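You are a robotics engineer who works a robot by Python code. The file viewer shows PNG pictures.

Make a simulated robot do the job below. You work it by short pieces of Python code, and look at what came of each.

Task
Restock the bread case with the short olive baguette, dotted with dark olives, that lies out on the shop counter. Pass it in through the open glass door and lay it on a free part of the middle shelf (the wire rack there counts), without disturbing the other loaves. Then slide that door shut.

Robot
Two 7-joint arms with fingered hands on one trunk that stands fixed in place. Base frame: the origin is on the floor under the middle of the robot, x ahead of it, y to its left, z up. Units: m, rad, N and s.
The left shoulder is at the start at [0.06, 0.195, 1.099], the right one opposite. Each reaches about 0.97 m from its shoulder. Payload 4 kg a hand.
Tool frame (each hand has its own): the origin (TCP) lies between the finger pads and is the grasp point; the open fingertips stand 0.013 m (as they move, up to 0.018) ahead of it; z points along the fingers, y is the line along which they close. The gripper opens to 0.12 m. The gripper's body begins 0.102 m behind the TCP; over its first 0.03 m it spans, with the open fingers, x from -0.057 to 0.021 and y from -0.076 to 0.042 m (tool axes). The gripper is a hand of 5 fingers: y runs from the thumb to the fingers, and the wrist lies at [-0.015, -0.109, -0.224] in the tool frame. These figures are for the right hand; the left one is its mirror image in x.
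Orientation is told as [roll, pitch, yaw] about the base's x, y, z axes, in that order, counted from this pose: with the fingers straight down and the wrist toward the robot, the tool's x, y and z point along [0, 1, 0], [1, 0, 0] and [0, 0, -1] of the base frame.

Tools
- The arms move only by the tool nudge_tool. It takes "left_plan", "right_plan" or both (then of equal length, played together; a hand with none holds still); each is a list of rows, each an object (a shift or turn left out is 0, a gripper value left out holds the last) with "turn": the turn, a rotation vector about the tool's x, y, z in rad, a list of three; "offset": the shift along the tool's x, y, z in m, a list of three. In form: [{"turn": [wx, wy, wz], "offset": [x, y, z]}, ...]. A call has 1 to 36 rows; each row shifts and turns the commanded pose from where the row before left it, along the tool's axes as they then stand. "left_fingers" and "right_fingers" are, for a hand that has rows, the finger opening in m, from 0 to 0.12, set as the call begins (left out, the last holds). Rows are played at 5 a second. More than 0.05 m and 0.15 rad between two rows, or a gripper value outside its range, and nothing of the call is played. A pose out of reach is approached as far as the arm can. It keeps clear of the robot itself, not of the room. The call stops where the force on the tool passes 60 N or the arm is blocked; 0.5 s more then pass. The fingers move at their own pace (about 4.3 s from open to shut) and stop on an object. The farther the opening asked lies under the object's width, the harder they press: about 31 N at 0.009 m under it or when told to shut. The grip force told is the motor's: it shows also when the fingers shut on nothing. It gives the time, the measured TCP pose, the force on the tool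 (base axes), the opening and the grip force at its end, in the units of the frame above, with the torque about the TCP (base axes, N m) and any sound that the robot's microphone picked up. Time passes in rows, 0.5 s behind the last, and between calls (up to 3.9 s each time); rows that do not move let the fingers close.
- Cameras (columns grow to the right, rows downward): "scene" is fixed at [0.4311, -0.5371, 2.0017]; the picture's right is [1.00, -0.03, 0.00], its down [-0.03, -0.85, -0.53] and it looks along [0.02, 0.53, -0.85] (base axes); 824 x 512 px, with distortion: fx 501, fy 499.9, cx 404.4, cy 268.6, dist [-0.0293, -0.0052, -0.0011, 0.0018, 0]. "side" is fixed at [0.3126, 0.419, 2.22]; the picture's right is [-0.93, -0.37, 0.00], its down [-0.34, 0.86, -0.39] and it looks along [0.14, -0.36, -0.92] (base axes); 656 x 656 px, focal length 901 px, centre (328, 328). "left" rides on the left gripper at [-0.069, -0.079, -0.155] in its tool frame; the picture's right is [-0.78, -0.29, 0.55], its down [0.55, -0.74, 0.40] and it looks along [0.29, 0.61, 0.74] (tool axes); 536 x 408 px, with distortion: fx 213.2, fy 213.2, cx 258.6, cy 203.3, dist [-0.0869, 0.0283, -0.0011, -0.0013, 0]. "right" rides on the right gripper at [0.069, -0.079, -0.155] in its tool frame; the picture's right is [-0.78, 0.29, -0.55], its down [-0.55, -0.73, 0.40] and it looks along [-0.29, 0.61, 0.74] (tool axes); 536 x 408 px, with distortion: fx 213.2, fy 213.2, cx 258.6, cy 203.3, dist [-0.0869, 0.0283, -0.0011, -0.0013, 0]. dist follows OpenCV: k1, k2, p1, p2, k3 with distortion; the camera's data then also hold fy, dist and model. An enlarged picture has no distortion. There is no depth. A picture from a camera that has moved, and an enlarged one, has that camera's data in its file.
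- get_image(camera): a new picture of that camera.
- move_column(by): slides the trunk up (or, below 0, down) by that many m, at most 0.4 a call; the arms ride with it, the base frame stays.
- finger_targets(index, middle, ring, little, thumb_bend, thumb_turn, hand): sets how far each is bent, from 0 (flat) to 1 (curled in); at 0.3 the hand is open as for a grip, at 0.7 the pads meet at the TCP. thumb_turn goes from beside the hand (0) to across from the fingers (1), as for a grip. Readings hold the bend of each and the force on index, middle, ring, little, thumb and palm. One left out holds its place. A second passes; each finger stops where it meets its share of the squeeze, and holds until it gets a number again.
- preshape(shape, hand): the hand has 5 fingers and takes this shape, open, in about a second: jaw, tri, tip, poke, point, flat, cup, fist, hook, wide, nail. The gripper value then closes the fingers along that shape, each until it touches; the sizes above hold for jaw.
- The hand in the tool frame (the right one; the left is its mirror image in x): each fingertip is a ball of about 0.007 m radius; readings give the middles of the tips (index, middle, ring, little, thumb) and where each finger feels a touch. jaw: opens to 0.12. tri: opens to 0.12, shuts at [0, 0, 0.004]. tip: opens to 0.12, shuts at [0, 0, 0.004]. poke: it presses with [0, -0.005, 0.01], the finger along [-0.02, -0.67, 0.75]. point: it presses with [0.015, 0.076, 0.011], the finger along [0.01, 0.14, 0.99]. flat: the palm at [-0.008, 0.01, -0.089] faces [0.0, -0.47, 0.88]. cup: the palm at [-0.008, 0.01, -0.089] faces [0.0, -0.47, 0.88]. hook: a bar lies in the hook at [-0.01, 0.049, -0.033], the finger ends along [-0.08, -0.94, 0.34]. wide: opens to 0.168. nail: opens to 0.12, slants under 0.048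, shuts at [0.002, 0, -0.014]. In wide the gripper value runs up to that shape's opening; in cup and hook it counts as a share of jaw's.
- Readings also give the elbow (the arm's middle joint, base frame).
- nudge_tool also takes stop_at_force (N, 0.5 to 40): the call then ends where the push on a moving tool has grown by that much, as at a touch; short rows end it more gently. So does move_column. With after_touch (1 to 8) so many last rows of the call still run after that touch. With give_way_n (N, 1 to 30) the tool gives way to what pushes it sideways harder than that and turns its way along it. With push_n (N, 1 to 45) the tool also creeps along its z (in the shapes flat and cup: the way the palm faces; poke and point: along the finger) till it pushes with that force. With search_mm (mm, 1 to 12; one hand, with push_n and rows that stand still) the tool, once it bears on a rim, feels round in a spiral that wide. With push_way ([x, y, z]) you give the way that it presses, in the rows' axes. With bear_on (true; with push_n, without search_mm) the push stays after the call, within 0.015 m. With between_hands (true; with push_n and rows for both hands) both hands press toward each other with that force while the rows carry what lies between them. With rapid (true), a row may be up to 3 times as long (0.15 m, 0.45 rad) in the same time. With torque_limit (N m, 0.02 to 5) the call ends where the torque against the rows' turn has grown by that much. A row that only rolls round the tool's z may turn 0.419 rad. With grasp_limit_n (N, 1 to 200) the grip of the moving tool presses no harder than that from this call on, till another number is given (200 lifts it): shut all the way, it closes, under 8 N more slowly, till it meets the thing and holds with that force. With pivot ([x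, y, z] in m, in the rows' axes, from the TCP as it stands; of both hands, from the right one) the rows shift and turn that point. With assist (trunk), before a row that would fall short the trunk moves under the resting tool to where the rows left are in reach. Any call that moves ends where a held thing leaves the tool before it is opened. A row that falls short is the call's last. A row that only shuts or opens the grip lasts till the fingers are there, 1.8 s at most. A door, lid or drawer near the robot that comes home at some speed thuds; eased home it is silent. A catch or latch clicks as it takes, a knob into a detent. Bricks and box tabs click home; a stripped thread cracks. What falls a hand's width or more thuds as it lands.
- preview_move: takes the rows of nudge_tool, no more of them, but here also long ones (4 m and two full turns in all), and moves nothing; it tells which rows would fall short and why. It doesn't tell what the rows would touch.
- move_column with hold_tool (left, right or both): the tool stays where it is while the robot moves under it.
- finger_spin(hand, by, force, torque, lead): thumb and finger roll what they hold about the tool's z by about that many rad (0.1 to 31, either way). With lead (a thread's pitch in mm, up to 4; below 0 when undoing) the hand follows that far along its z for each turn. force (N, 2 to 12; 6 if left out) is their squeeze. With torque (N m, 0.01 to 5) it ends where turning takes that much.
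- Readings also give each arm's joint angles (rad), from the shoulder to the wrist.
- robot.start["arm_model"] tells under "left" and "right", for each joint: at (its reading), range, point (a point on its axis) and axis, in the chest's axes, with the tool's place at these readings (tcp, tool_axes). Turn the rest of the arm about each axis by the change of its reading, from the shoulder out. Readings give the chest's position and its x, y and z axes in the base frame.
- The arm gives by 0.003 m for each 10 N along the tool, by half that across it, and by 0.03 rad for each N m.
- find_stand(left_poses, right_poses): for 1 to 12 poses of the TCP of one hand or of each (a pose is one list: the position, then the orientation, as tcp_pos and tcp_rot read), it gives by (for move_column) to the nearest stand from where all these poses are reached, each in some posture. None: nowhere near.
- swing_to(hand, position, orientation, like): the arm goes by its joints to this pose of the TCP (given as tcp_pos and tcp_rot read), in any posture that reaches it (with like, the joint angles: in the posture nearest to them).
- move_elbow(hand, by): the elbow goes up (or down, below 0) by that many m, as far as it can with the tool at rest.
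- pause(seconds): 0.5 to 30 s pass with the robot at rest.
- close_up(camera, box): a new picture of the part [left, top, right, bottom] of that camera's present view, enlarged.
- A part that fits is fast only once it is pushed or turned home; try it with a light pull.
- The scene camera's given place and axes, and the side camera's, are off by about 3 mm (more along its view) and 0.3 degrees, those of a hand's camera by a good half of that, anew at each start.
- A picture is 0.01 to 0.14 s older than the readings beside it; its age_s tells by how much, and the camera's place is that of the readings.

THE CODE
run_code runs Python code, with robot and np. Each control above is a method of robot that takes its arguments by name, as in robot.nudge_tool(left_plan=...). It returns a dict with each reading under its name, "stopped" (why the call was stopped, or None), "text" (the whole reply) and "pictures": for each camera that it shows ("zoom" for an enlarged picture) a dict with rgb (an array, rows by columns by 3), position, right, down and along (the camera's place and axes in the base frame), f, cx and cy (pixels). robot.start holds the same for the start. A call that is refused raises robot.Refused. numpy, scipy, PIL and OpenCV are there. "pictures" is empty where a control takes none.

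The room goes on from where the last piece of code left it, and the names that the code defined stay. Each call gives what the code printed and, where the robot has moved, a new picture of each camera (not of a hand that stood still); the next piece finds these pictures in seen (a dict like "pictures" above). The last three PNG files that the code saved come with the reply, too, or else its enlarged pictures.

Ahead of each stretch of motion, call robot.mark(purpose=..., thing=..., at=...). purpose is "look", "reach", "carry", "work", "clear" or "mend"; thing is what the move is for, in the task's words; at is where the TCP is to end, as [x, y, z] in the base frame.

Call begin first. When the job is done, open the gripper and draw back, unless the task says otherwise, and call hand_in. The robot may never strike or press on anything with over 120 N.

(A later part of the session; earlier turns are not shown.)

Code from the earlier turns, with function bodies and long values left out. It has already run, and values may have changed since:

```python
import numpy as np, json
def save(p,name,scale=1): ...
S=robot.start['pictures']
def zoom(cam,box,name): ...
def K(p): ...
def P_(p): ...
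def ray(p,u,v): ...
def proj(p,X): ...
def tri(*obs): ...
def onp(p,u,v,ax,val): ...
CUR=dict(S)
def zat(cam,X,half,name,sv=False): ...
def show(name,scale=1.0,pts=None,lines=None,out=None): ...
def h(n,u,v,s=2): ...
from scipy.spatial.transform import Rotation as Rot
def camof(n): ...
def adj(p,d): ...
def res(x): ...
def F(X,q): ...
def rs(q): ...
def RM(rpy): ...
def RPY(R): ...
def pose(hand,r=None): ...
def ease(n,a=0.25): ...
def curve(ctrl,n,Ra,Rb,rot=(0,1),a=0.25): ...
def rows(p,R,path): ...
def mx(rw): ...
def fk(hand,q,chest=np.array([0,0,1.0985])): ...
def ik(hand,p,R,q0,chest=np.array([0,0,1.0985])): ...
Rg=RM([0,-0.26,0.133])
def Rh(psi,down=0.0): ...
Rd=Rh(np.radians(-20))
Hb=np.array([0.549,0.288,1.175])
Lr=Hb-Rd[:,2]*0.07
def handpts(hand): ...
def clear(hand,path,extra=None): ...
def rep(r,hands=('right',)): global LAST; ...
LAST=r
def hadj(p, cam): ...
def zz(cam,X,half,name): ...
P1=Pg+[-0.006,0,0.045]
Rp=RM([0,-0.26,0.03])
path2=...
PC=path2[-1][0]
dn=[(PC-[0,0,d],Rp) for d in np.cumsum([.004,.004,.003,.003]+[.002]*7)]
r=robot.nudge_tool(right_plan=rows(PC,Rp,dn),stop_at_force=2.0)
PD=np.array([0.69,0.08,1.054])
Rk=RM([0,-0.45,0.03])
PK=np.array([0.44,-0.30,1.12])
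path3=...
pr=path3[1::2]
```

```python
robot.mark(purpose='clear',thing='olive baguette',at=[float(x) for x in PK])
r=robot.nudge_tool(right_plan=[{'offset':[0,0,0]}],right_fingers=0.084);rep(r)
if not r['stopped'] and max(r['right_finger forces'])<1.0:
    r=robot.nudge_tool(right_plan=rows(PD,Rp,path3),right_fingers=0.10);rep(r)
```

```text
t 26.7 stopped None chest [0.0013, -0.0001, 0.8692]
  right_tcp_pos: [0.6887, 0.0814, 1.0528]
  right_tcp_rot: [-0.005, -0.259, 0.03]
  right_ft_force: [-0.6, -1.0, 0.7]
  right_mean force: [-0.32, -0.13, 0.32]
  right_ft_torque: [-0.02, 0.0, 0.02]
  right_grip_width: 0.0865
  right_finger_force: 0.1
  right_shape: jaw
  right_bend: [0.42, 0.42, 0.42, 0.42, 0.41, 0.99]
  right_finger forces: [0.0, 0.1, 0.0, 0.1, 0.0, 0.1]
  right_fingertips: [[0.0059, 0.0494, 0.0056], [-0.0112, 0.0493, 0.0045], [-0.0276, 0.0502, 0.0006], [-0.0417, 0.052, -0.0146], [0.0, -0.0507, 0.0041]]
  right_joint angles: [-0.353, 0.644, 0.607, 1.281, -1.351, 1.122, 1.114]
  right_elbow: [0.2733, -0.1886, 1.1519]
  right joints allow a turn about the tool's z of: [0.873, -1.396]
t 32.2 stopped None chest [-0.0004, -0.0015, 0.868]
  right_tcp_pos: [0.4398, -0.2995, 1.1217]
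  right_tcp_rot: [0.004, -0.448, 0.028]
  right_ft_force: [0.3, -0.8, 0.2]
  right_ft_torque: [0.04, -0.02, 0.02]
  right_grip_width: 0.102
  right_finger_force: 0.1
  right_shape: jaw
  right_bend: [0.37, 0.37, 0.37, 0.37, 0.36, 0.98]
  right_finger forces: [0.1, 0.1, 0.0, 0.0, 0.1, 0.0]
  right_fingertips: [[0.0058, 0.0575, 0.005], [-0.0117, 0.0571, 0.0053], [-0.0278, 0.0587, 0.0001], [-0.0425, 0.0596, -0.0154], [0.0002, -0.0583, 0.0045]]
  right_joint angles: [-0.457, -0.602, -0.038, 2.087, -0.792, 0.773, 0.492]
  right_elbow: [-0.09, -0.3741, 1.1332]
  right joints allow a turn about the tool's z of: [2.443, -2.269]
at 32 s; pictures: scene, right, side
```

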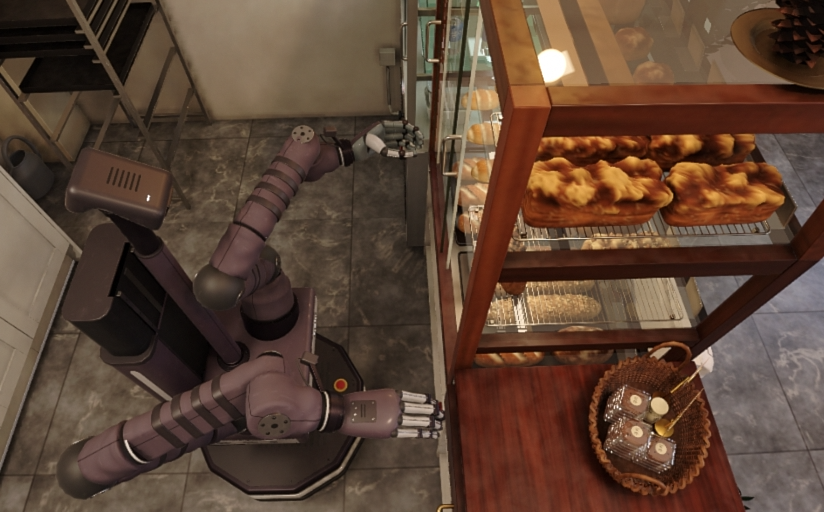

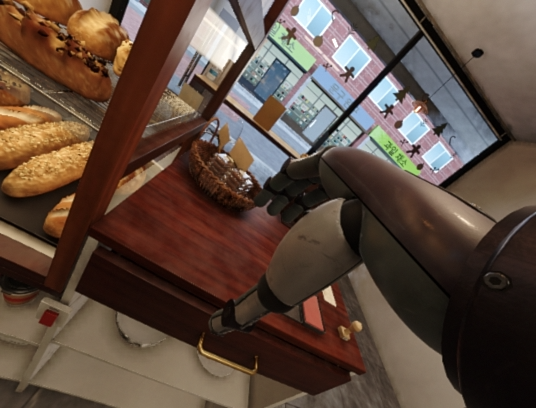

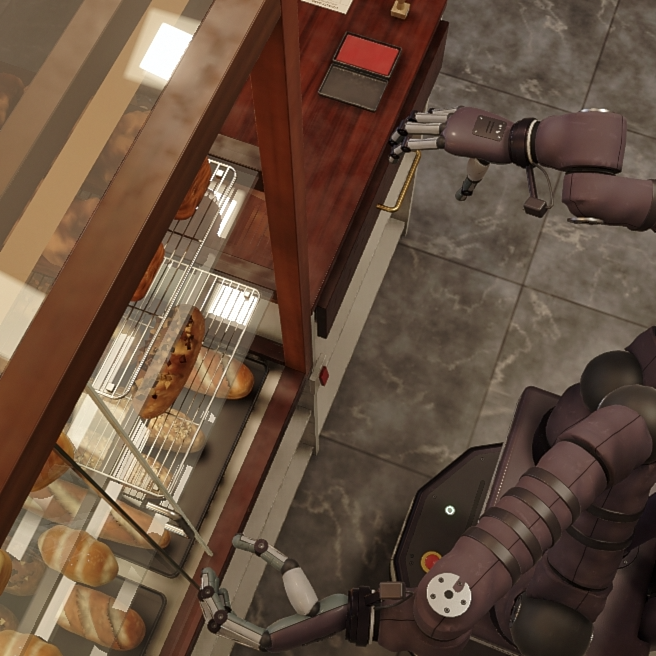

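```python
CUR.update(seen)
zz('side',[0.69,0.08,1.05],110,'d3');show('d3',1.3)
print(LAST['left_joint angles'],LAST['left_elbow'],LAST['left_tcp_pos'])
for tr in (0,0.05,0.1):
  for zh in (1.175,1.155):
    for ps,pe,dn_ in((-20,-20,0),(-20,-35,0),(-20,-45,0),(-20,-30,-10)):
        Ra=Rh(np.radians(ps),np.radians(dn_));Re=Rh(np.radians(pe),np.radians(dn_));H=np.array([0.546,0.29,zh-tr])
        pl=curve([Lr,Lr-[0,0,tr+1e-4]],3,Rd,Rd)+curve([Lr-[0,0,tr],H],4,Rd,Ra)+curve([H,H-[0,0.36,0]],20,Ra,Re)+curve([H-[0,0.36,0],H-[0.08,0.31,0]],4,Re,Re)
        print(tr,zh,ps,pe,dn_,robot.preview_move(left_plan=rows(Lr,Rd,pl))['text'].split('\n')[0][:200])
```

```text
[1.562, -1.134, 0.525, 2.143, 1.815, 0.833, 0.176] [0.0774, -0.0311, 1.1423] [0.4828, 0.3105, 1.1743]
0 1.175 -20 -20 0 left hand would fall short: row 16, 17, 18, 19, 20, 21, 22, 23, 24, 25, 26, 28, 29, 30, 31 (row 16: the arm would meet the robot's body; short by 0.008 m and 0.0 rad; another posture of the arm reache
0 1.175 -20 -35 0 left hand would fall short: row 18, 19, 20, 21, 22, 23, 24, 25, 26, 27, 28, 29, 30, 31 (row 18: the arm would meet the robot's body; short by 0.021 m and 0.017 rad; another posture of the arm reaches 
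0 1.175 -20 -45 0 left hand would fall short: row 19, 20, 21, 22, 23, 24, 25, 26, 28, 29, 30, 31 (row 19: the arm would meet the robot's body; short by 0.008 m and 0.017 rad; another posture of the arm reaches the last
0 1.175 -20 -30 -10 left hand would fall short: row 16, 17, 18, 19, 20, 21, 22, 23, 24, 25, 26, 27, 28, 29, 30, 31 (row 16: the arm would meet the robot's body; short by 0.007 m and 0.0 rad; another posture of the arm re
0 1.155 -20 -20 0 left hand would fall short: row 16, 17, 18, 19, 20, 21, 22, 23, 24, 25, 26, 27, 28, 29, 30, 31 (row 16: the arm would meet the robot's body; short by 0.016 m and 0.0 rad; another posture of the arm re
0 1.155 -20 -35 0 left hand would fall short: row 17, 18, 19, 20, 21, 22, 23, 24, 25, 26, 27, 28, 29, 30, 31 (row 17: the arm would meet the robot's body; short by 0.009 m and 0.0 rad; another posture of the arm reache
0 1.155 -20 -45 0 left hand would fall short: row 19, 20, 21, 22, 23, 24, 25, 26, 27, 28, 29, 30, 31 (row 19: the arm would meet the robot's body; short by 0.022 m and 0.035 rad; another posture of the arm reaches the 
0 1.155 -20 -30 -10 left hand would fall short: row 16, 17, 18, 19, 20, 21, 22, 23, 24, 25, 26, 27, 28, 29, 30, 31 (row 16: the arm would meet the robot's body; short by 0.011 m and 0.0 rad; another posture of the arm re
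0.05 1.175 -20 -20 0 left hand would fall short: row 15, 16, 17, 18, 19, 20, 21, 22, 23, 24, 25, 26, 28, 29, 30, 31 (row 15: the arm would meet the robot's body; short by 0.005 m and 0.0 rad; another posture of the arm re
0.05 1.175 -20 -35 0 left hand would fall short: row 17, 18, 19, 20, 21, 22, 23, 24, 25, 26, 27, 28, 29, 30, 31 (row 17: the arm would meet the robot's body; short by 0.02 m and 0.017 rad; another posture of the arm reach
0.05 1.175 -20 -45 0 left hand would fall short: row 18, 19, 20, 21, 22, 23, 24, 25, 26, 27, 28, 29, 30, 31 (row 18: the arm would meet the robot's body; short by 0.014 m and 0.017 rad; another posture of the arm reaches 
0.05 1.175 -20 -30 -10 left hand would fall short: row 16, 17, 18, 19, 20, 21, 22, 23, 24, 25, 26, 28, 29, 30, 31 (row 16: the arm would meet the robot's body; short by 0.02 m and 0.017 rad; another posture of the arm reach
0.05 1.155 -20 -20 0 left hand would fall short: row 15, 16, 17, 18, 19, 20, 21, 22, 23, 24, 25, 26, 27, 28, 29, 30, 31 (row 15: the arm would meet the robot's body; short by 0.009 m and 0.0 rad; another posture of the ar
0.05 1.155 -20 -35 0 left hand would fall short: row 16, 17, 18, 19, 20, 21, 22, 23, 24, 25, 26, 28, 29, 30, 31 (row 16: the arm would meet the robot's body; short by 0.009 m and 0.0 rad; another posture of the arm reache
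0.05 1.155 -20 -45 0 left hand would fall short: row 18, 19, 20, 21, 22, 23, 24, 25, 26, 27, 28, 29, 30, 31 (row 18: the arm would meet the robot's body; short by 0.019 m and 0.017 rad; another posture of the arm reaches 
0.05 1.155 -20 -30 -10 left hand would fall short: row 16, 17, 18, 19, 20, 21, 22, 23, 24, 25, 26, 28, 29, 30, 31 (row 16: the arm would meet the robot's body; short by 0.018 m and 0.0 rad; another posture of the arm reache
0.1 1.175 -20 -20 0 left hand would fall short: row 15, 16, 17, 18, 19, 20, 21, 22, 23, 24, 25, 26, 28, 29, 30, 31 (row 15: the arm would meet the robot's body; short by 0.018 m and 0.0 rad; another posture of the arm re
0.1 1.175 -20 -35 0 left hand would fall short: row 16, 17, 18, 19, 20, 21, 22, 23, 24, 25, 26, 27, 28, 29, 30, 31 (row 16: the arm would meet the robot's body; short by 0.011 m and 0.0 rad; another posture of the arm re
0.1 1.175 -20 -45 0 left hand would fall short: row 17, 18, 19, 20, 21, 22, 23, 24, 25, 26, 28, 29, 30, 31 (row 17: the arm would meet the robot's body; short by 0.009 m and 0.017 rad; another posture of the arm reaches 
0.1 1.175 -20 -30 -10 left hand would fall short: row 15, 16, 17, 18, 19, 20, 21, 22, 23, 24, 25, 26, 28, 29, 30, 31 (row 15: the arm would meet the robot's body; short by 0.008 m and 0.0 rad; another posture of the arm re
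0.1 1.155 -20 -20 0 left hand would fall short: row 15, 16, 17, 18, 19, 20, 21, 22, 23, 24, 25, 26, 28, 29, 30, 31 (row 15: the arm would meet the robot's body; short by 0.02 m and 0.0 rad; another posture of the arm rea
0.1 1.155 -20 -35 0 left hand would fall short: row 16, 17, 18, 19, 20, 21, 22, 23, 24, 25, 26, 27, 28, 29, 30, 31 (row 16: the arm would meet the robot's body; short by 0.008 m and 0.0 rad; another posture of the arm re
0.1 1.155 -20 -45 0 left hand would fall short: row 18, 19, 20, 21, 22, 23, 24, 25, 26, 28, 29, 30, 31 (row 18: the arm would meet the robot's body; short by 0.022 m and 0.035 rad; another posture of the arm reaches the 
0.1 1.155 -20 -30 -10 left hand would fall short: row 15, 16, 17, 18, 19, 20, 21, 22, 23, 24, 25, 26, 28, 29, 30, 31 (row 15: the arm would meet the robot's body; short by 0.005 m and 0.0 rad; another posture of the arm re
at 32 s; pictures: scene, side, d3.png
```

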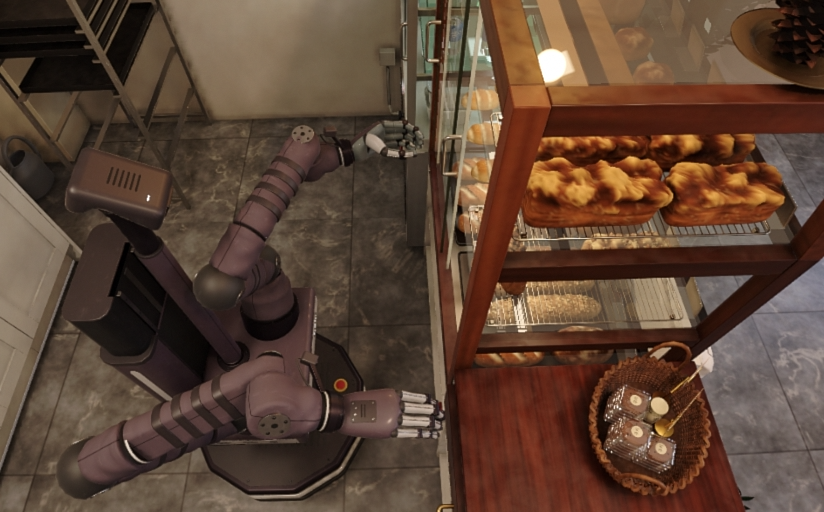

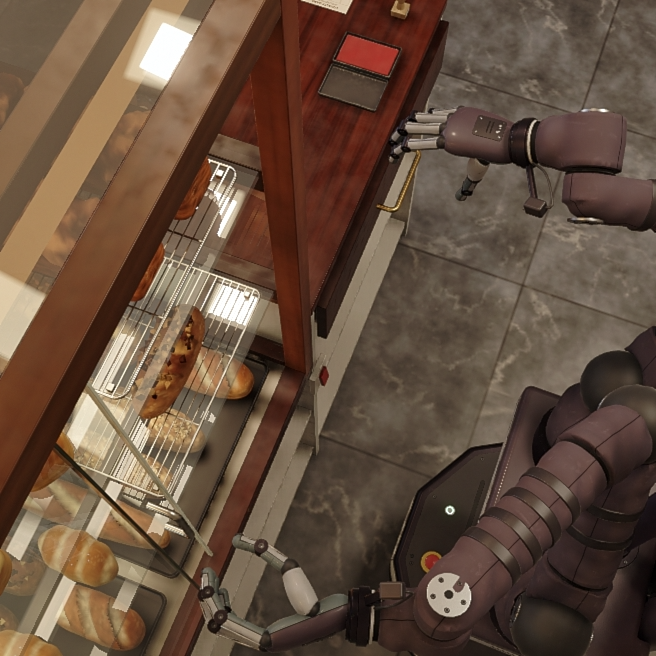

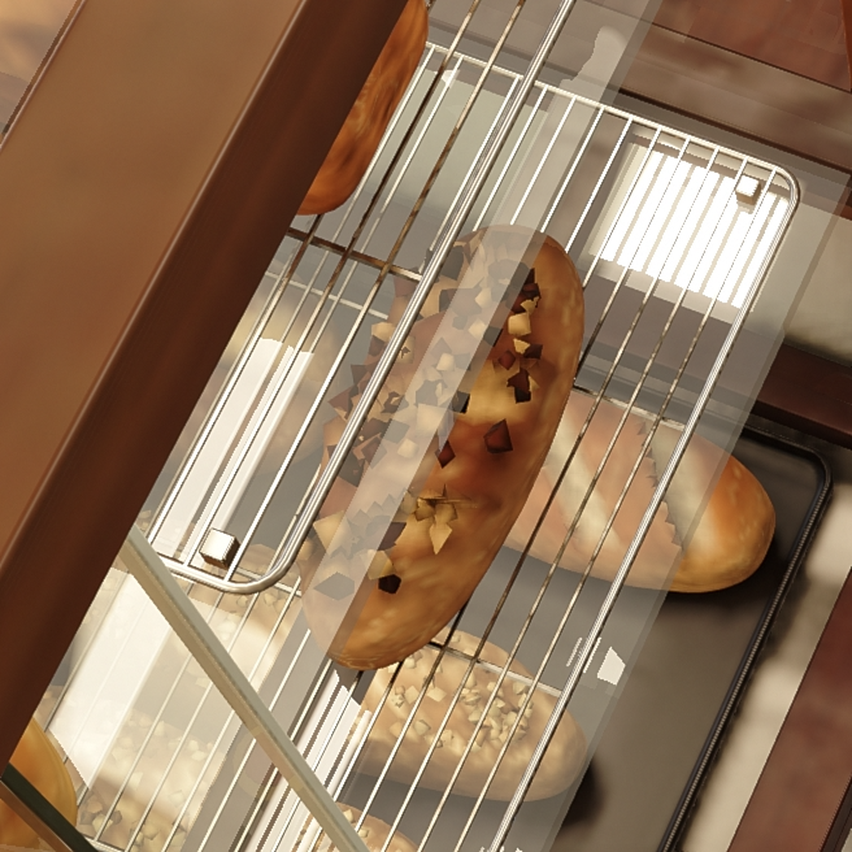

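```python
CH=np.array(LAST['chest position']);qL=np.array(LAST['left_joint angles'])
pL,RL,_=fk('left',qL,CH);print(pL)
def jac(hand,q):
    p,R,_=fk(hand,q,CH);J=np.zeros((6,7))
    for i in range(7):
        d=q.copy();d[i]+=1e-5;a,B,_=fk(hand,d,CH);J[:3,i]=(a-p)/1e-5;J[3:,i]=Rot.from_matrix(B@R.T).as_rotvec()/1e-5
    return J
def corr(hand,q,p,R,W=np.ones(7)):
    for _ in range(6):
        a,B,_=fk(hand,q,CH);J=jac(hand,q)*W;q=q+W*(J.T@np.linalg.solve(J@J.T+1e-6*np.eye(6),np.r_[p-a,Rot.from_matrix(R@B.T).as_rotvec()]))
    return q
q=qL.copy();prev=np.array([-1,0,0,0,0,0,0.]);MAN=[]
for i in range(150):
    n=np.linalg.svd(jac('left',q))[2][-1];n*=np.sign(n@prev);prev=n
    q=corr('left',q+0.05*n,pL,RL);MAN.append(q.copy())
    if i%6==0:
        dev=np.array([fk('left',qL+(q-qL)*t,CH)[0]-pL for t in np.linspace(0,1,21)])
        print(i,q.round(2),fk('left',q,CH)[2][3].round(3),'swing dev',dev.min(0).round(2),dev.max(0).round(2))
```

```text
[0.4806 0.3103 1.1742]
0 [ 1.53 -1.12  0.53  2.14  1.8   0.8   0.16] [ 0.066 -0.028  1.145] swing dev [-0.  0.  0.] [0. 0. 0.]
6 [ 1.34 -1.01  0.53  2.14  1.74  0.62  0.1 ] [0.014 0.006 1.166] swing dev [-0.  0.  0.] [0. 0. 0.]
12 [ 1.14 -0.91  0.51  2.14  1.68  0.44  0.04] [-0.031  0.049  1.179] swing dev [-0.  0.  0.] [0.   0.   0.01]
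18 [ 0.93 -0.82  0.47  2.14  1.62  0.26 -0.01] [-0.067  0.098  1.185] swing dev [-0.01  0.    0.  ] [0.   0.   0.01]
24 [ 0.72 -0.75  0.41  2.14  1.53  0.1  -0.01] [-0.092  0.146  1.185] swing dev [-0.02  0.    0.  ] [0.   0.01 0.02]
30 [ 0.63 -0.72  0.41  2.14  1.35  0.01  0.15] [-0.1    0.166  1.184] swing dev [-0.02 -0.    0.  ] [0.   0.01 0.01]
36 [ 0.63 -0.73  0.44  2.16  1.15 -0.02  0.37] [-0.1    0.164  1.184] swing dev [-0.02  0.   -0.01] [0.   0.01 0.  ]
42 [ 0.64 -0.73  0.48  2.18  0.95 -0.05  0.59] [-0.099  0.159  1.184] swing dev [-0.02  0.   -0.02] [0.   0.02 0.  ]
48 [ 0.66 -0.74  0.52  2.2   0.76 -0.07  0.81] [-0.097  0.152  1.184] swing dev [-0.02  0.   -0.03] [0.   0.02 0.  ]
54 [ 0.69 -0.75  0.56  2.23  0.57 -0.1   1.04] [-0.095  0.145  1.184] swing dev [-0.03  0.   -0.05] [0.   0.03 0.  ]
60 [ 0.72 -0.76  0.59  2.27  0.37 -0.13  1.25] [-0.093  0.136  1.183] swing dev [-0.03  0.   -0.06] [0.   0.05 0.  ]
66 [ 0.76 -0.78  0.61  2.31  0.18 -0.16  1.47] [-0.09   0.126  1.183] swing dev [-0.04  0.   -0.07] [0.   0.06 0.  ]
72 [ 0.8  -0.8   0.63  2.34 -0.02 -0.2   1.69] [-0.085  0.114  1.182] swing dev [-0.05  0.   -0.08] [0.   0.08 0.  ]
78 [ 0.86 -0.82  0.65  2.38 -0.21 -0.24  1.9 ] [-0.078  0.1    1.181] swing dev [-0.06  0.   -0.09] [0.  0.1 0. ]
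84 [ 0.94 -0.85  0.66  2.41 -0.39 -0.31  2.11] [-0.068  0.081  1.18 ] swing dev [-0.07 -0.   -0.09] [0.   0.12 0.  ]
90 [ 1.03 -0.9   0.67  2.44 -0.57 -0.39  2.31] [-0.052  0.058  1.176] swing dev [-0.08  0.   -0.09] [0.   0.14 0.  ]
96 [ 1.16 -0.96  0.68  2.46 -0.72 -0.49  2.51] [-0.028  0.029  1.17 ] swing dev [-0.1   0.   -0.09] [0.   0.16 0.01]
102 [ 1.31 -1.03  0.69  2.47 -0.83 -0.63  2.68] [ 0.007 -0.004  1.158] swing dev [-0.12 -0.   -0.08] [0.   0.17 0.02]
108 [ 1.47 -1.13  0.69  2.48 -0.9  -0.79  2.83] [ 0.053 -0.035  1.14 ] swing dev [-0.14  0.   -0.07] [0.   0.19 0.05]
114 [ 1.65 -1.23  0.68  2.48 -0.93 -0.96  2.96] [ 0.107 -0.057  1.114] swing dev [-0.16 -0.   -0.06] [0.   0.19 0.08]
120 [ 1.83 -1.34  0.65  2.48 -0.93 -1.14  3.08] [ 0.166 -0.068  1.082] swing dev [-0.18  0.   -0.06] [0.   0.2  0.11]
126 [ 2.01 -1.43  0.61  2.48 -0.9  -1.32  3.19] [ 0.225 -0.065  1.046] swing dev [-0.21 -0.   -0.05] [0.   0.2  0.14]
132 [ 2.19 -1.52  0.55  2.48 -0.86 -1.49  3.31] [ 0.279 -0.047  1.008] swing dev [-0.23 -0.   -0.04] [0.   0.21 0.16]
138 [ 2.38 -1.6   0.49  2.47 -0.79 -1.65  3.43] [ 0.327 -0.015  0.97 ] swing dev [-0.26  0.   -0.03] [0.   0.21 0.19]
144 [ 2.57 -1.65  0.41  2.46 -0.69 -1.79  3.56] [0.365 0.026 0.934] swing dev [-0.28 -0.   -0.03] [0.   0.22 0.21]
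at 32 s; pictures: none, as the robot has not moved
```

```python
def slide(q,Ra,Re,W=np.ones(7),show_=True):
    H=np.array([0.546,0.29,1.175])
    pl=curve([Lr,H],6,Rd,Ra)+curve([H,H-[0,0.36,0]],36,Ra,Re)+curve([H-[0,0.36,0],H-[0.08,0.31,0]],8,Re,Re)
    for i,(p,R) in enumerate(pl):
        q=corr('left',q,p,R,W)
        if i in(5,17,23,29,41,49): print('    ',p.round(3),q.round(2),fk('left',q,CH)[2][3].round(3))
CAND=[]
for seed in([0.3,-0.6,0.3,2.14,1.5,-0.25,-0.1],[0.0,-0.55,0.2,2.14,1.45,-0.5,-0.15],[-0.4,-0.5,0.05,2.14,1.4,-0.75,-0.2],[-0.8,-0.5,-0.1,2.14,1.4,-0.95,-0.25]):
    q=corr('left',np.array(seed),pL,RL);CAND.append(q)
    F_=[fk('left',qL+(q-qL)*t,CH) for t in np.linspace(0,1,21)];dev=np.array([f[0]-pL for f in F_])
    print(q.round(2),fk('left',q,CH)[2][3].round(3),'dev',dev.min(0).round(3),dev.max(0).round(3),clear('left',[(f[0],f[1]) for f in F_]))
    slide(q,Rd,Rd)
```

```text
[ 0.3  -0.66  0.2   2.14  1.57 -0.15 -0.23] [-0.118  0.238  1.172] dev [-0.036 -0.     0.   ] [0.    0.017 0.043] {'post': 0.341, 'handle': 0.053, 'door': 0.063, 'odoor': 0.049, 'topshelf': 0.133, 'mid': 0.119}
     [0.546 0.29  1.175] [ 0.29 -0.45  0.34  2.03  1.3  -0.33  0.08] [-0.054  0.263  1.197]
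     [0.546 0.183 1.175] [ 0.24 -0.39  0.61  2.05  1.4  -0.63  0.07] [-0.037  0.266  1.202]
     [0.546 0.11  1.175] [ 0.22 -0.26  0.83  2.    1.42 -0.89  0.08] [0.002 0.273 1.209]
     [0.546 0.037 1.175] [ 0.17 -0.01  1.05  1.91  1.34 -1.22  0.07] [0.08  0.286 1.21 ]
     [ 0.546 -0.07   1.175] [-0.17  0.41  1.09  1.72  1.12 -1.65 -0.01] [0.206 0.247 1.186]
     [ 0.466 -0.02   1.175] [ 0.02  0.05  1.19  1.94  1.39 -1.51  0.06] [0.09  0.281 1.21 ]
[-0.   -0.64  0.06  2.14  1.5  -0.33 -0.26] [-0.121  0.296  1.156] dev [-0.051 -0.001  0.   ] [0.    0.025 0.056] {'post': 0.341, 'handle': 0.053, 'door': 0.063, 'odoor': 0.049, 'topshelf': 0.133, 'mid': 0.119}
     [0.546 0.29  1.175] [-0.02 -0.43  0.13  2.03  1.3  -0.44 -0.02] [-0.053  0.305  1.185]
     [0.546 0.183 1.175] [-0.09 -0.33  0.37  2.05  1.35 -0.75  0.03] [-0.022  0.305  1.194]
     [0.546 0.11  1.175] [-0.14 -0.19  0.53  2.    1.36 -0.98  0.05] [0.021 0.3   1.204]
     [0.546 0.037 1.175] [-0.22 -0.01  0.67  1.91  1.33 -1.23  0.06] [0.081 0.287 1.209]
     [ 0.546 -0.07   1.175] [-0.4   0.31  0.75  1.72  1.22 -1.54  0.04] [0.172 0.233 1.202]
     [ 0.466 -0.02   1.175] [-0.36  0.03  0.79  1.94  1.41 -1.49  0.07] [0.083 0.278 1.211]
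[-0.37 -0.65 -0.13  2.14  1.43 -0.54 -0.32] [-0.111  0.364  1.128] dev [-0.074 -0.004 -0.   ] [0.    0.038 0.074] {'post': 0.341, 'handle': 0.053, 'door': 0.063, 'odoor': 0.049, 'topshelf': 0.132, 'mid': 0.119}
     [0.546 0.29  1.175] [-0.4  -0.44 -0.13  2.04  1.28 -0.58 -0.12] [-0.045  0.354  1.166]
     [0.546 0.183 1.175] [-0.48 -0.31  0.07  2.05  1.31 -0.86 -0.02] [-0.005  0.34   1.184]
     [0.546 0.11  1.175] [-0.53 -0.17  0.19  2.    1.33 -1.05  0.03] [0.035 0.319 1.199]
     [0.546 0.037 1.175] [-0.6  -0.01  0.29  1.91  1.33 -1.23  0.06] [0.081 0.287 1.209]
     [ 0.546 -0.07   1.175] [-0.72  0.26  0.37  1.71  1.31 -1.44  0.07] [0.144 0.22  1.211]
     [ 0.466 -0.02   1.175] [-0.74  0.02  0.4   1.94  1.41 -1.48  0.07] [0.08  0.277 1.212]
[-0.74 -0.71 -0.3   2.14  1.35 -0.76 -0.4 ] [-0.084  0.428  1.092] dev [-0.099 -0.007  0.   ] [0.    0.053 0.093] {'post': 0.34, 'handle': 0.053, 'door': 0.063, 'odoor': 0.049, 'topshelf': 0.132, 'mid': 0.119}
     [0.546 0.29  1.175] [-0.79 -0.49 -0.38  2.04  1.24 -0.74 -0.22] [-0.027  0.405  1.139]
     [0.546 0.183 1.175] [-0.86 -0.32 -0.22  2.05  1.26 -0.97 -0.06] [0.015 0.371 1.171]
     [0.546 0.11  1.175] [-0.91 -0.17 -0.14  2.01  1.29 -1.11  0.01] [0.049 0.335 1.193]
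     [0.546 0.037 1.175] [-0.97 -0.01 -0.08  1.91  1.33 -1.23  0.06] [0.082 0.288 1.209]
     [ 0.546 -0.07   1.175] [-1.04  0.25 -0.02  1.71  1.38 -1.36  0.08] [0.122 0.207 1.217]
     [ 0.466 -0.02   1.175] [-1.11  0.02  0.03  1.94  1.42 -1.47  0.07] [0.078 0.276 1.212]
at 32 s; pictures: none, as the robot has not moved
```

```python
pl_,Rl_=pose('left');tips=pl_+np.array(LAST['left_fingertips'])@Rl_.T;print(tips)
print('bar in left cam',onp(*h('l2',420,412),0,0.548),onp(*h('l2',570,332),0,0.548),'outer pane',onp(*h('l2',600,141),0,0.571),'door edge',onp(*h('l2',655,450),0,0.586))
ln=[([0.549,0.288,1.10],[0.549,0.288,1.219]),([0.549,0.288,1.219],[0.584,0.288,1.219]),([0.549,0.288,1.10],[0.584,0.288,1.10])]
zz('side',[0.52,0.30,1.17],60,'d4');show('d4',1.5,pts=tips,lines=ln)
zz('scene',[0.52,0.30,1.17],43,'s4');show('s4',1.5,pts=tips,lines=ln)
```

```text
[[0.4968 0.333  1.1803]
 [0.4947 0.3317 1.1634]
 [0.4919 0.3356 1.1474]
 [0.4787 0.3417 1.1321]
 [0.4785 0.2854 1.1744]]
bar in left cam [0.548  0.2928 1.1705] [0.548  0.2919 1.2048] outer pane [0.571  0.3233 1.2285] door edge [0.586  0.2632 1.201 ]
at 32 s; pictures: d4.png, s4.png
```

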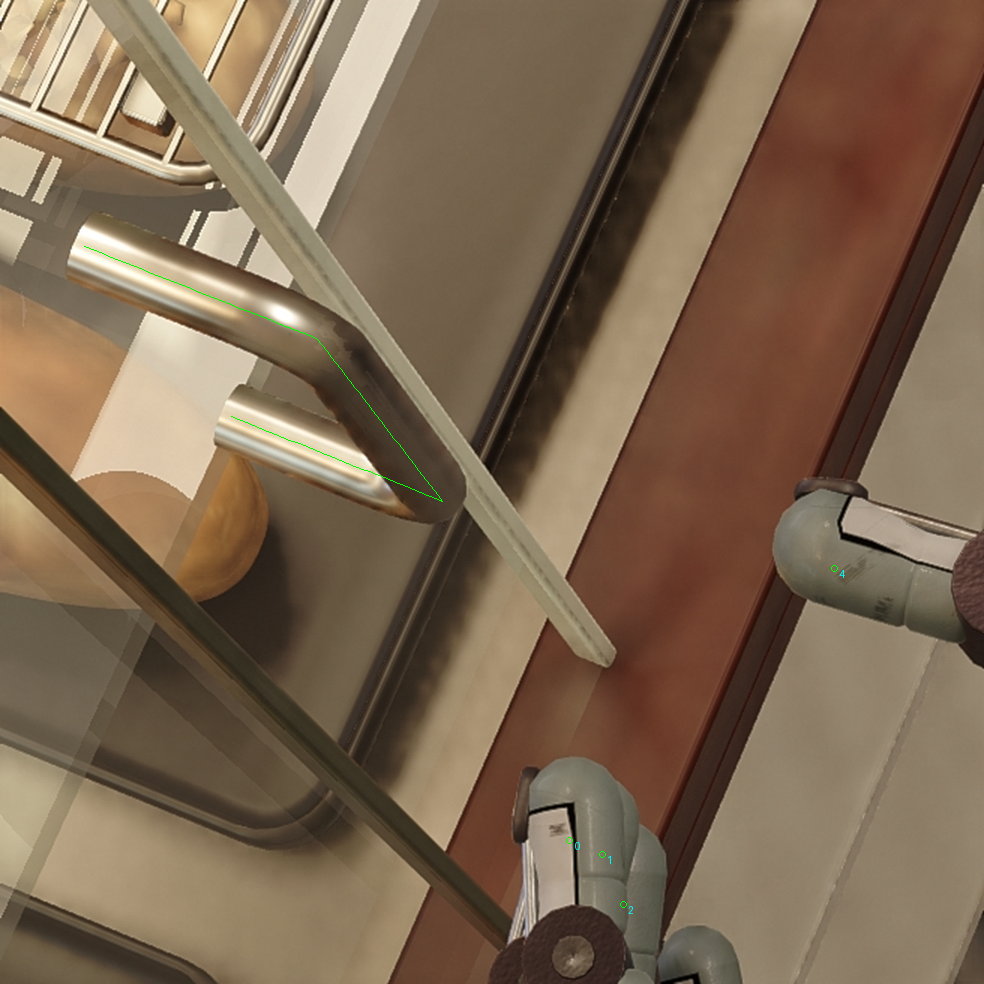

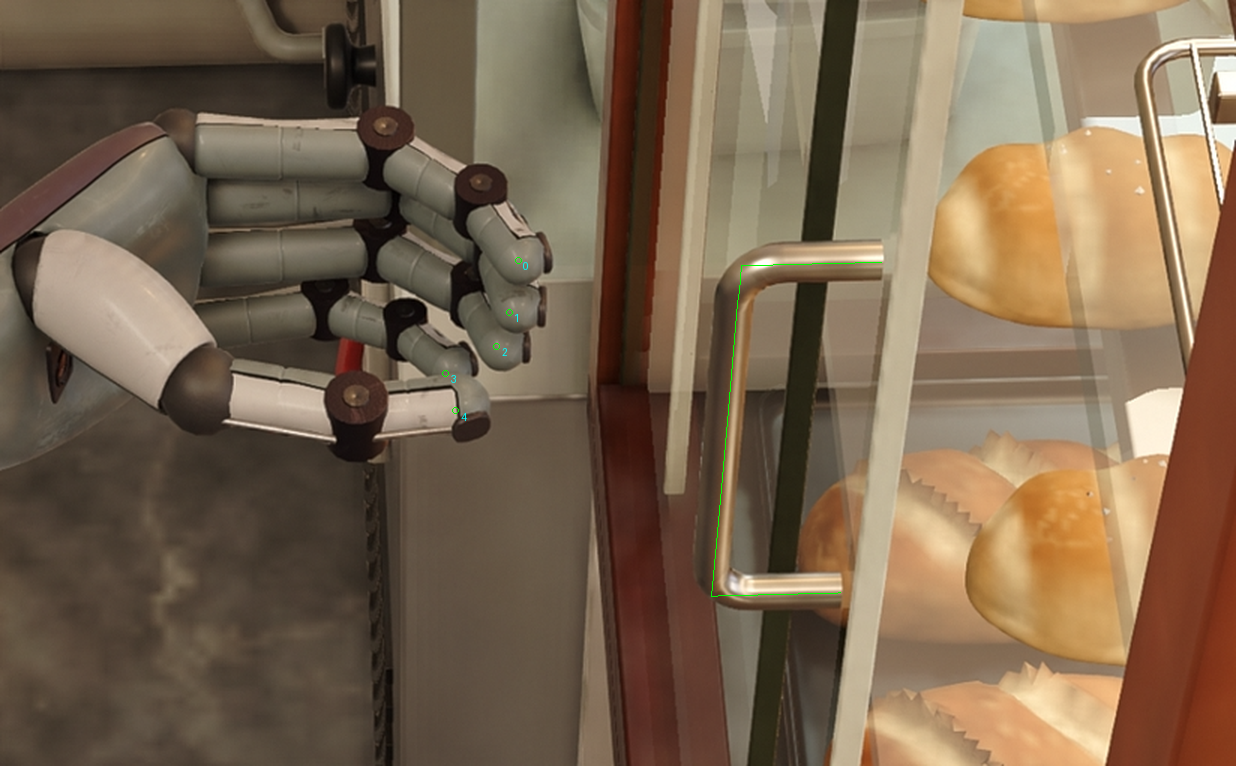

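```python
BAR=np.array([0.548,0.290,1.175]);Hg=BAR-Rd[:,2]*0.002
La=Hg-Rd[:,2]*0.05
like=corr('left',np.array([-0.15,-0.6,0.0,2.12,1.45,-0.43,-0.25]),La,Rd);print(like,La,Hg)
F_=[fk('left',qL+(like-qL)*t,CH) for t in np.linspace(0,1,21)];print(clear('left',[(f[0],f[1]) for f in F_]))
robot.mark(purpose='reach',thing='handle of the glass door',at=[float(x) for x in Hg])
try:
    r=robot.swing_to(hand='left',position=[float(x) for x in La],orientation=[float(x) for x in RPY(Rd)],like=[float(x) for x in like]);rep(r,('left',))
    pl=curve([La,Hg],4,Rd,Rd)+curve([Hg,Hg-[0,0.365,0]],24,Rd,Rd)+curve([Hg-[0,0.365,0],Hg-[0.11,0.29,0]],6,Rd,Rd)
    print(robot.preview_move(left_plan=rows(La,Rd,pl))['text'])
except robot.Refused as e: print('refused',e)
```

```text
[-0.1489 -0.5791 -0.0092  2.1062  1.419  -0.4236 -0.2195] [0.4991 0.3078 1.175 ] [0.5461 0.2907 1.175 ]
{'post': 0.334, 'handle': 0.034, 'door': 0.044, 'odoor': 0.03, 'topshelf': 0.128, 'mid': 0.108}
t 37.6 stopped None chest [0.0005, -0.0013, 0.8686]
  left_tcp_pos: [0.4984, 0.3067, 1.1748]
  left_tcp_rot: [-1.572, -0.005, 1.222]
  left_ft_force: [0.0, -0.5, -1.2]
  left_ft_torque: [0.01, 0.01, -0.01]
  left_grip_width: 0.0351
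  left_finger_force: 0.0
  left_shape: jaw
  left_bend: [0.58, 0.59, 0.58, 0.58, 0.59, 1.0]
  left_finger forces: [0.1, 0.0, 0.0, 0.0, 0.0, 0.0]
  left_fingertips: [[-0.0059, 0.0259, 0.0055], [0.011, 0.024, 0.004], [0.027, 0.0266, 0.0], [0.0423, 0.0278, -0.0144], [-0.0002, -0.0251, 0.0045]]
  left_joint angles: [-0.129, -0.581, 0.007, 2.112, 1.41, -0.415, -0.204]
  left_elbow: [-0.1005, 0.3206, 1.1594]
every row is in reach
left fingertips at the last pose, as now bent (base frame): [[0.449, 0.023, 1.181], [0.448, 0.023, 1.164], [0.445, 0.026, 1.148], [0.431, 0.033, 1.133], [0.431, -0.023, 1.175]]
at 38 s; pictures: scene, left, side
```

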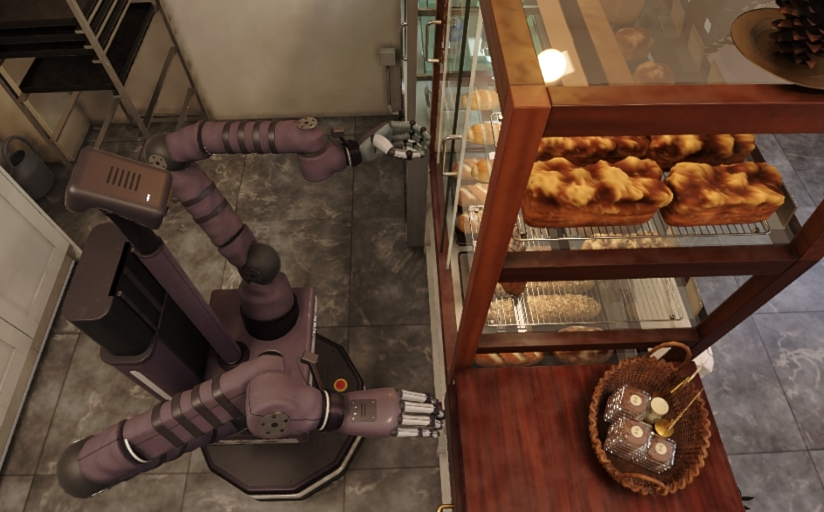

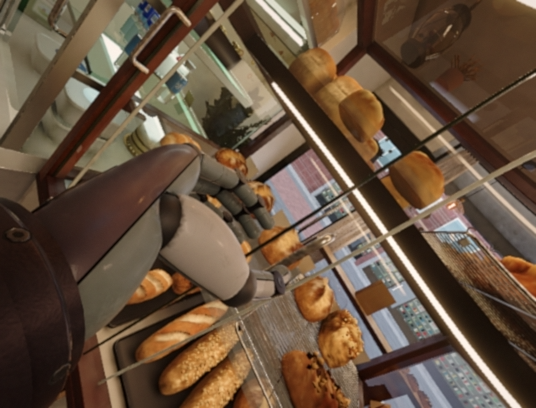

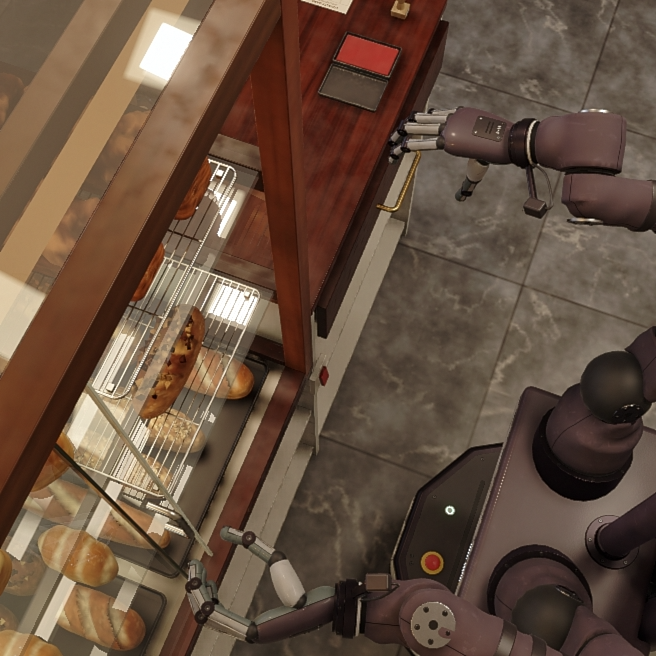

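```python
r=robot.nudge_tool(left_plan=rows(La,Rd,curve([La,Hg],6,Rd,Rd,a=0.35)),left_fingers=0.026);rep(r,('left',))
if not r['stopped'] and np.linalg.norm(r['left_ft_force'])<4 and max(r['left_finger forces'])<1:
    r=robot.nudge_tool(left_plan=[{'offset':[0,0,0]}]*2,left_fingers=0.0,grasp_limit_n=20);rep(r,('left',))
CUR['scene']=S['scene'];zz('scene',[0.53,0.29,1.17],43,'s5');show('s5',1.3)
```

```text
t 39.1 stopped None chest [0.0007, -0.0013, 0.8686]
  left_tcp_pos: [0.5452, 0.2917, 1.1744]
  left_tcp_rot: [-1.572, -0.005, 1.222]
  left_ft_force: [-0.4, 0.1, -0.1]
  left_ft_torque: [0.02, 0.0, 0.0]
  left_grip_width: 0.0239
  left_finger_force: 0.0
  left_shape: jaw
  left_bend: [0.62, 0.62, 0.61, 0.61, 0.62, 1.0]
  left_finger forces: [0.0, 0.0, 0.0, 0.0, 0.0, 0.0]
  left_fingertips: [[-0.007, 0.0196, 0.0047], [0.0116, 0.0202, 0.0045], [0.0271, 0.0211, -0.0002], [0.0421, 0.0226, -0.0145], [0.0001, -0.0207, 0.0041]]
  left_joint angles: [-0.147, -0.431, 0.045, 2.04, 1.29, -0.483, -0.054]
  left_elbow: [-0.0541, 0.3243, 1.1782]
  left joints allow a turn about the tool's z of: [6.283, -5.236]
t 41.0 stopped None chest [0.0008, -0.0012, 0.8686]
  left_tcp_pos: [0.5472, 0.2914, 1.1757]
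  left_tcp_rot: [-1.57, -0.003, 1.222]
  left_ft_force: [3.0, 1.6, 0.7]
  left_mean force: [1.1, 0.71, 0.18]
  left_ft_torque: [0.13, -0.02, 0.05]
  left_grip_width: 0.0024
  left_finger_force: 19.6
  left_shape: jaw
  left_bend: [0.69, 0.68, 0.68, 0.71, 0.69, 1.0]
  left_finger forces: [9.1, 5.0, 4.5, 0.1, 17.7, 0.1]
  left_fingertips: [[-0.0063, 0.0095, 0.0047], [0.0108, 0.0099, 0.0053], [0.0277, 0.0102, 0.0001], [0.0422, 0.0069, -0.0149], [0.0004, -0.0091, 0.0028]]
  left_touch: [[-0.0065, 0.0048, 0.0023], [0.0106, 0.0051, 0.003], [0.0281, 0.0053, -0.0009], -, [0.0007, -0.0048, 0.0019]]
  left_joint angles: [-0.147, -0.428, 0.047, 2.037, 1.292, -0.487, -0.056]
  left_elbow: [-0.0519, 0.3261, 1.1789]
  left joints allow a turn about the tool's z of: [6.283, -5.236]
at 41 s; pictures: scene, left, side, s5.png
```

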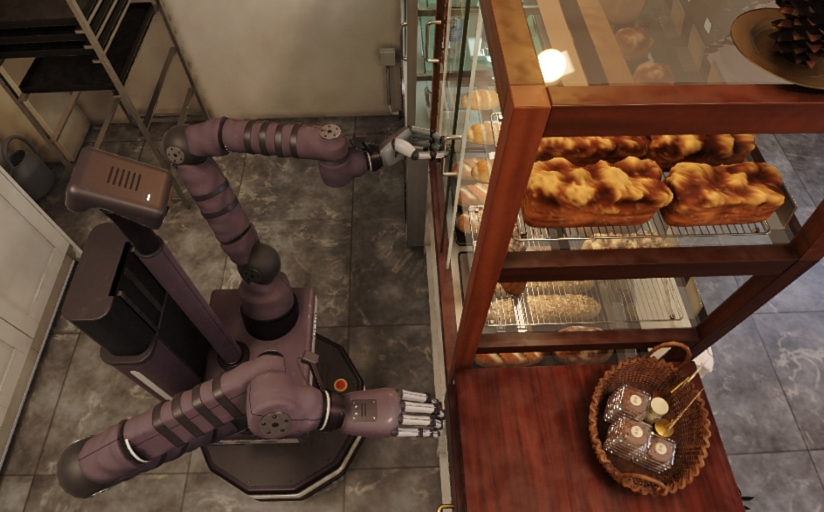

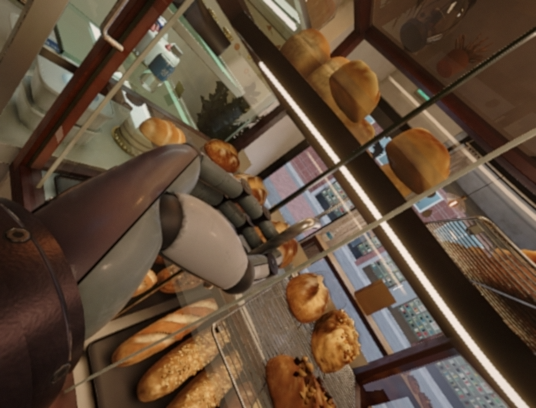

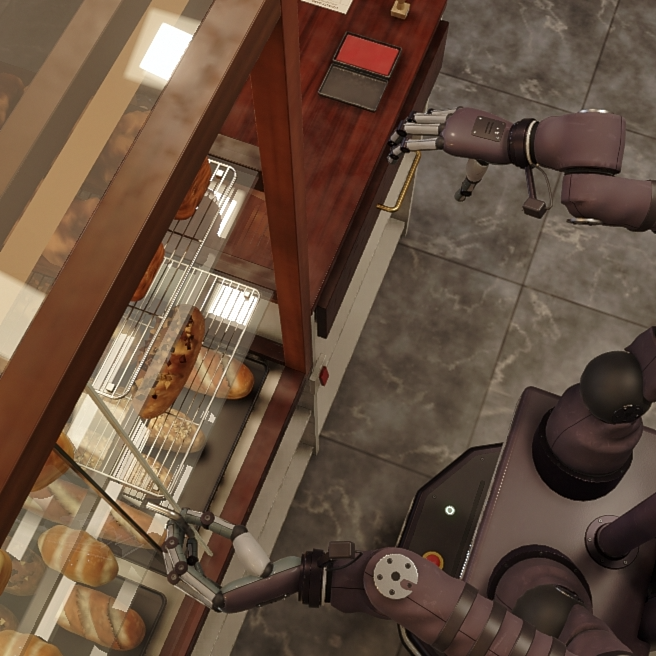

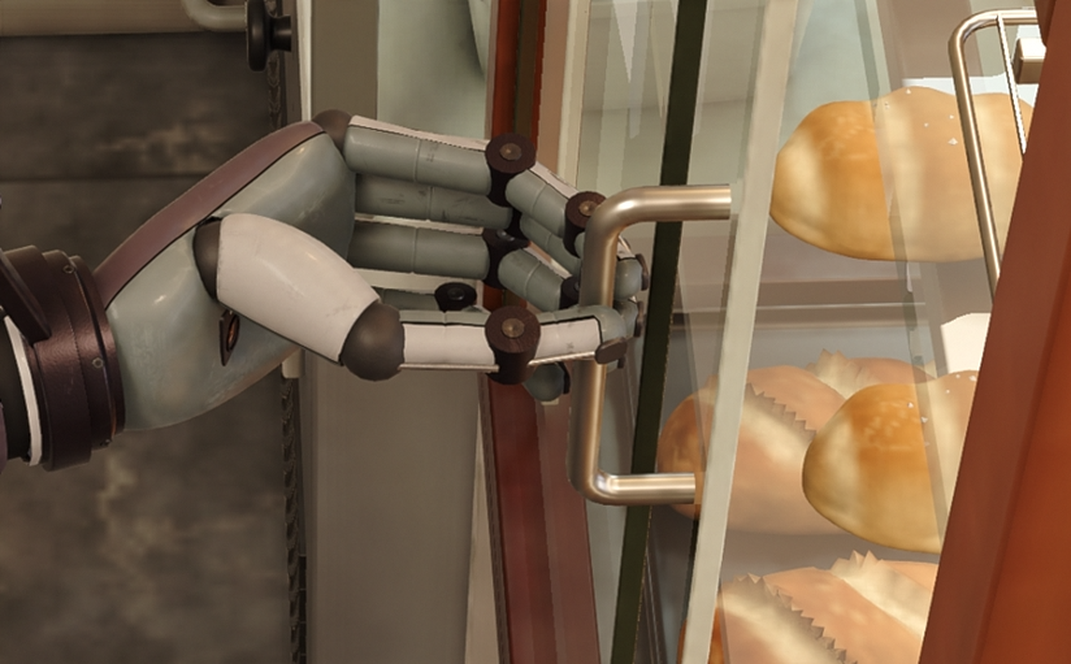

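```python
a=onp(*h('d_post',567,994),2,0.711);b=onp(*h('d4',400,960,1.5),2,0.711);c=onp(*h('d4',805,25,1.5),2,0.711)
print(a,b,c);slope=(b[0]-a[0])/(b[1]-a[1]);print('slope',slope)
assert abs(slope)<0.008
H1=Hg+[0.0005,-0.332,0]
robot.mark(purpose='work',thing='glass door',at=[0.547,-0.064,1.175])
r=robot.nudge_tool(left_plan=rows(Hg,Rd,curve([Hg,H1],22,Rd,Rd,a=0.35)));rep(r,('left',))
zz('side',[0.56,-0.06,1.05],110,'d6');show('d6',1.4)
```

```text
[ 0.5993 -0.0923  0.711 ] [0.6006 0.3282 0.711 ] [0.6006 0.1269 0.711 ]
slope 0.0031851991194024407
t 45.8 stopped None chest [0.001, -0.0016, 0.8686]
  left_tcp_pos: [0.5469, -0.0409, 1.1754]
  left_tcp_rot: [-1.571, -0.007, 1.223]
  left_ft_force: [1.3, 3.4, 1.5]
  left_ft_torque: [0.16, -0.05, -0.01]
  left_grip_width: 0.0029
  left_finger_force: 19.8
  left_shape: jaw
  left_bend: [0.69, 0.68, 0.68, 0.71, 0.69, 1.0]
  left_finger forces: [9.1, 5.5, 5.4, 0.0, 17.1, 0.0]
  left_fingertips: [[-0.0063, 0.0095, 0.0047], [0.0108, 0.0099, 0.0053], [0.0265, 0.0098, 0.0002], [0.0422, 0.0069, -0.0149], [-0.0001, -0.0078, 0.0029]]
  left_touch: [[-0.0057, 0.0047, 0.003], [0.0104, 0.005, 0.0014], [0.0272, 0.0061, 0.0001], -, [-0.0005, -0.0031, 0.0015]]
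  left_joint angles: [-0.459, 0.208, 0.611, 1.778, 1.279, -1.44, 0.056]
  left_elbow: [0.144, 0.2484, 1.2088]
  left joints allow a turn about the tool's z of: [4.014, -1.92]
at 46 s; pictures: scene, left, side, d6.png
```

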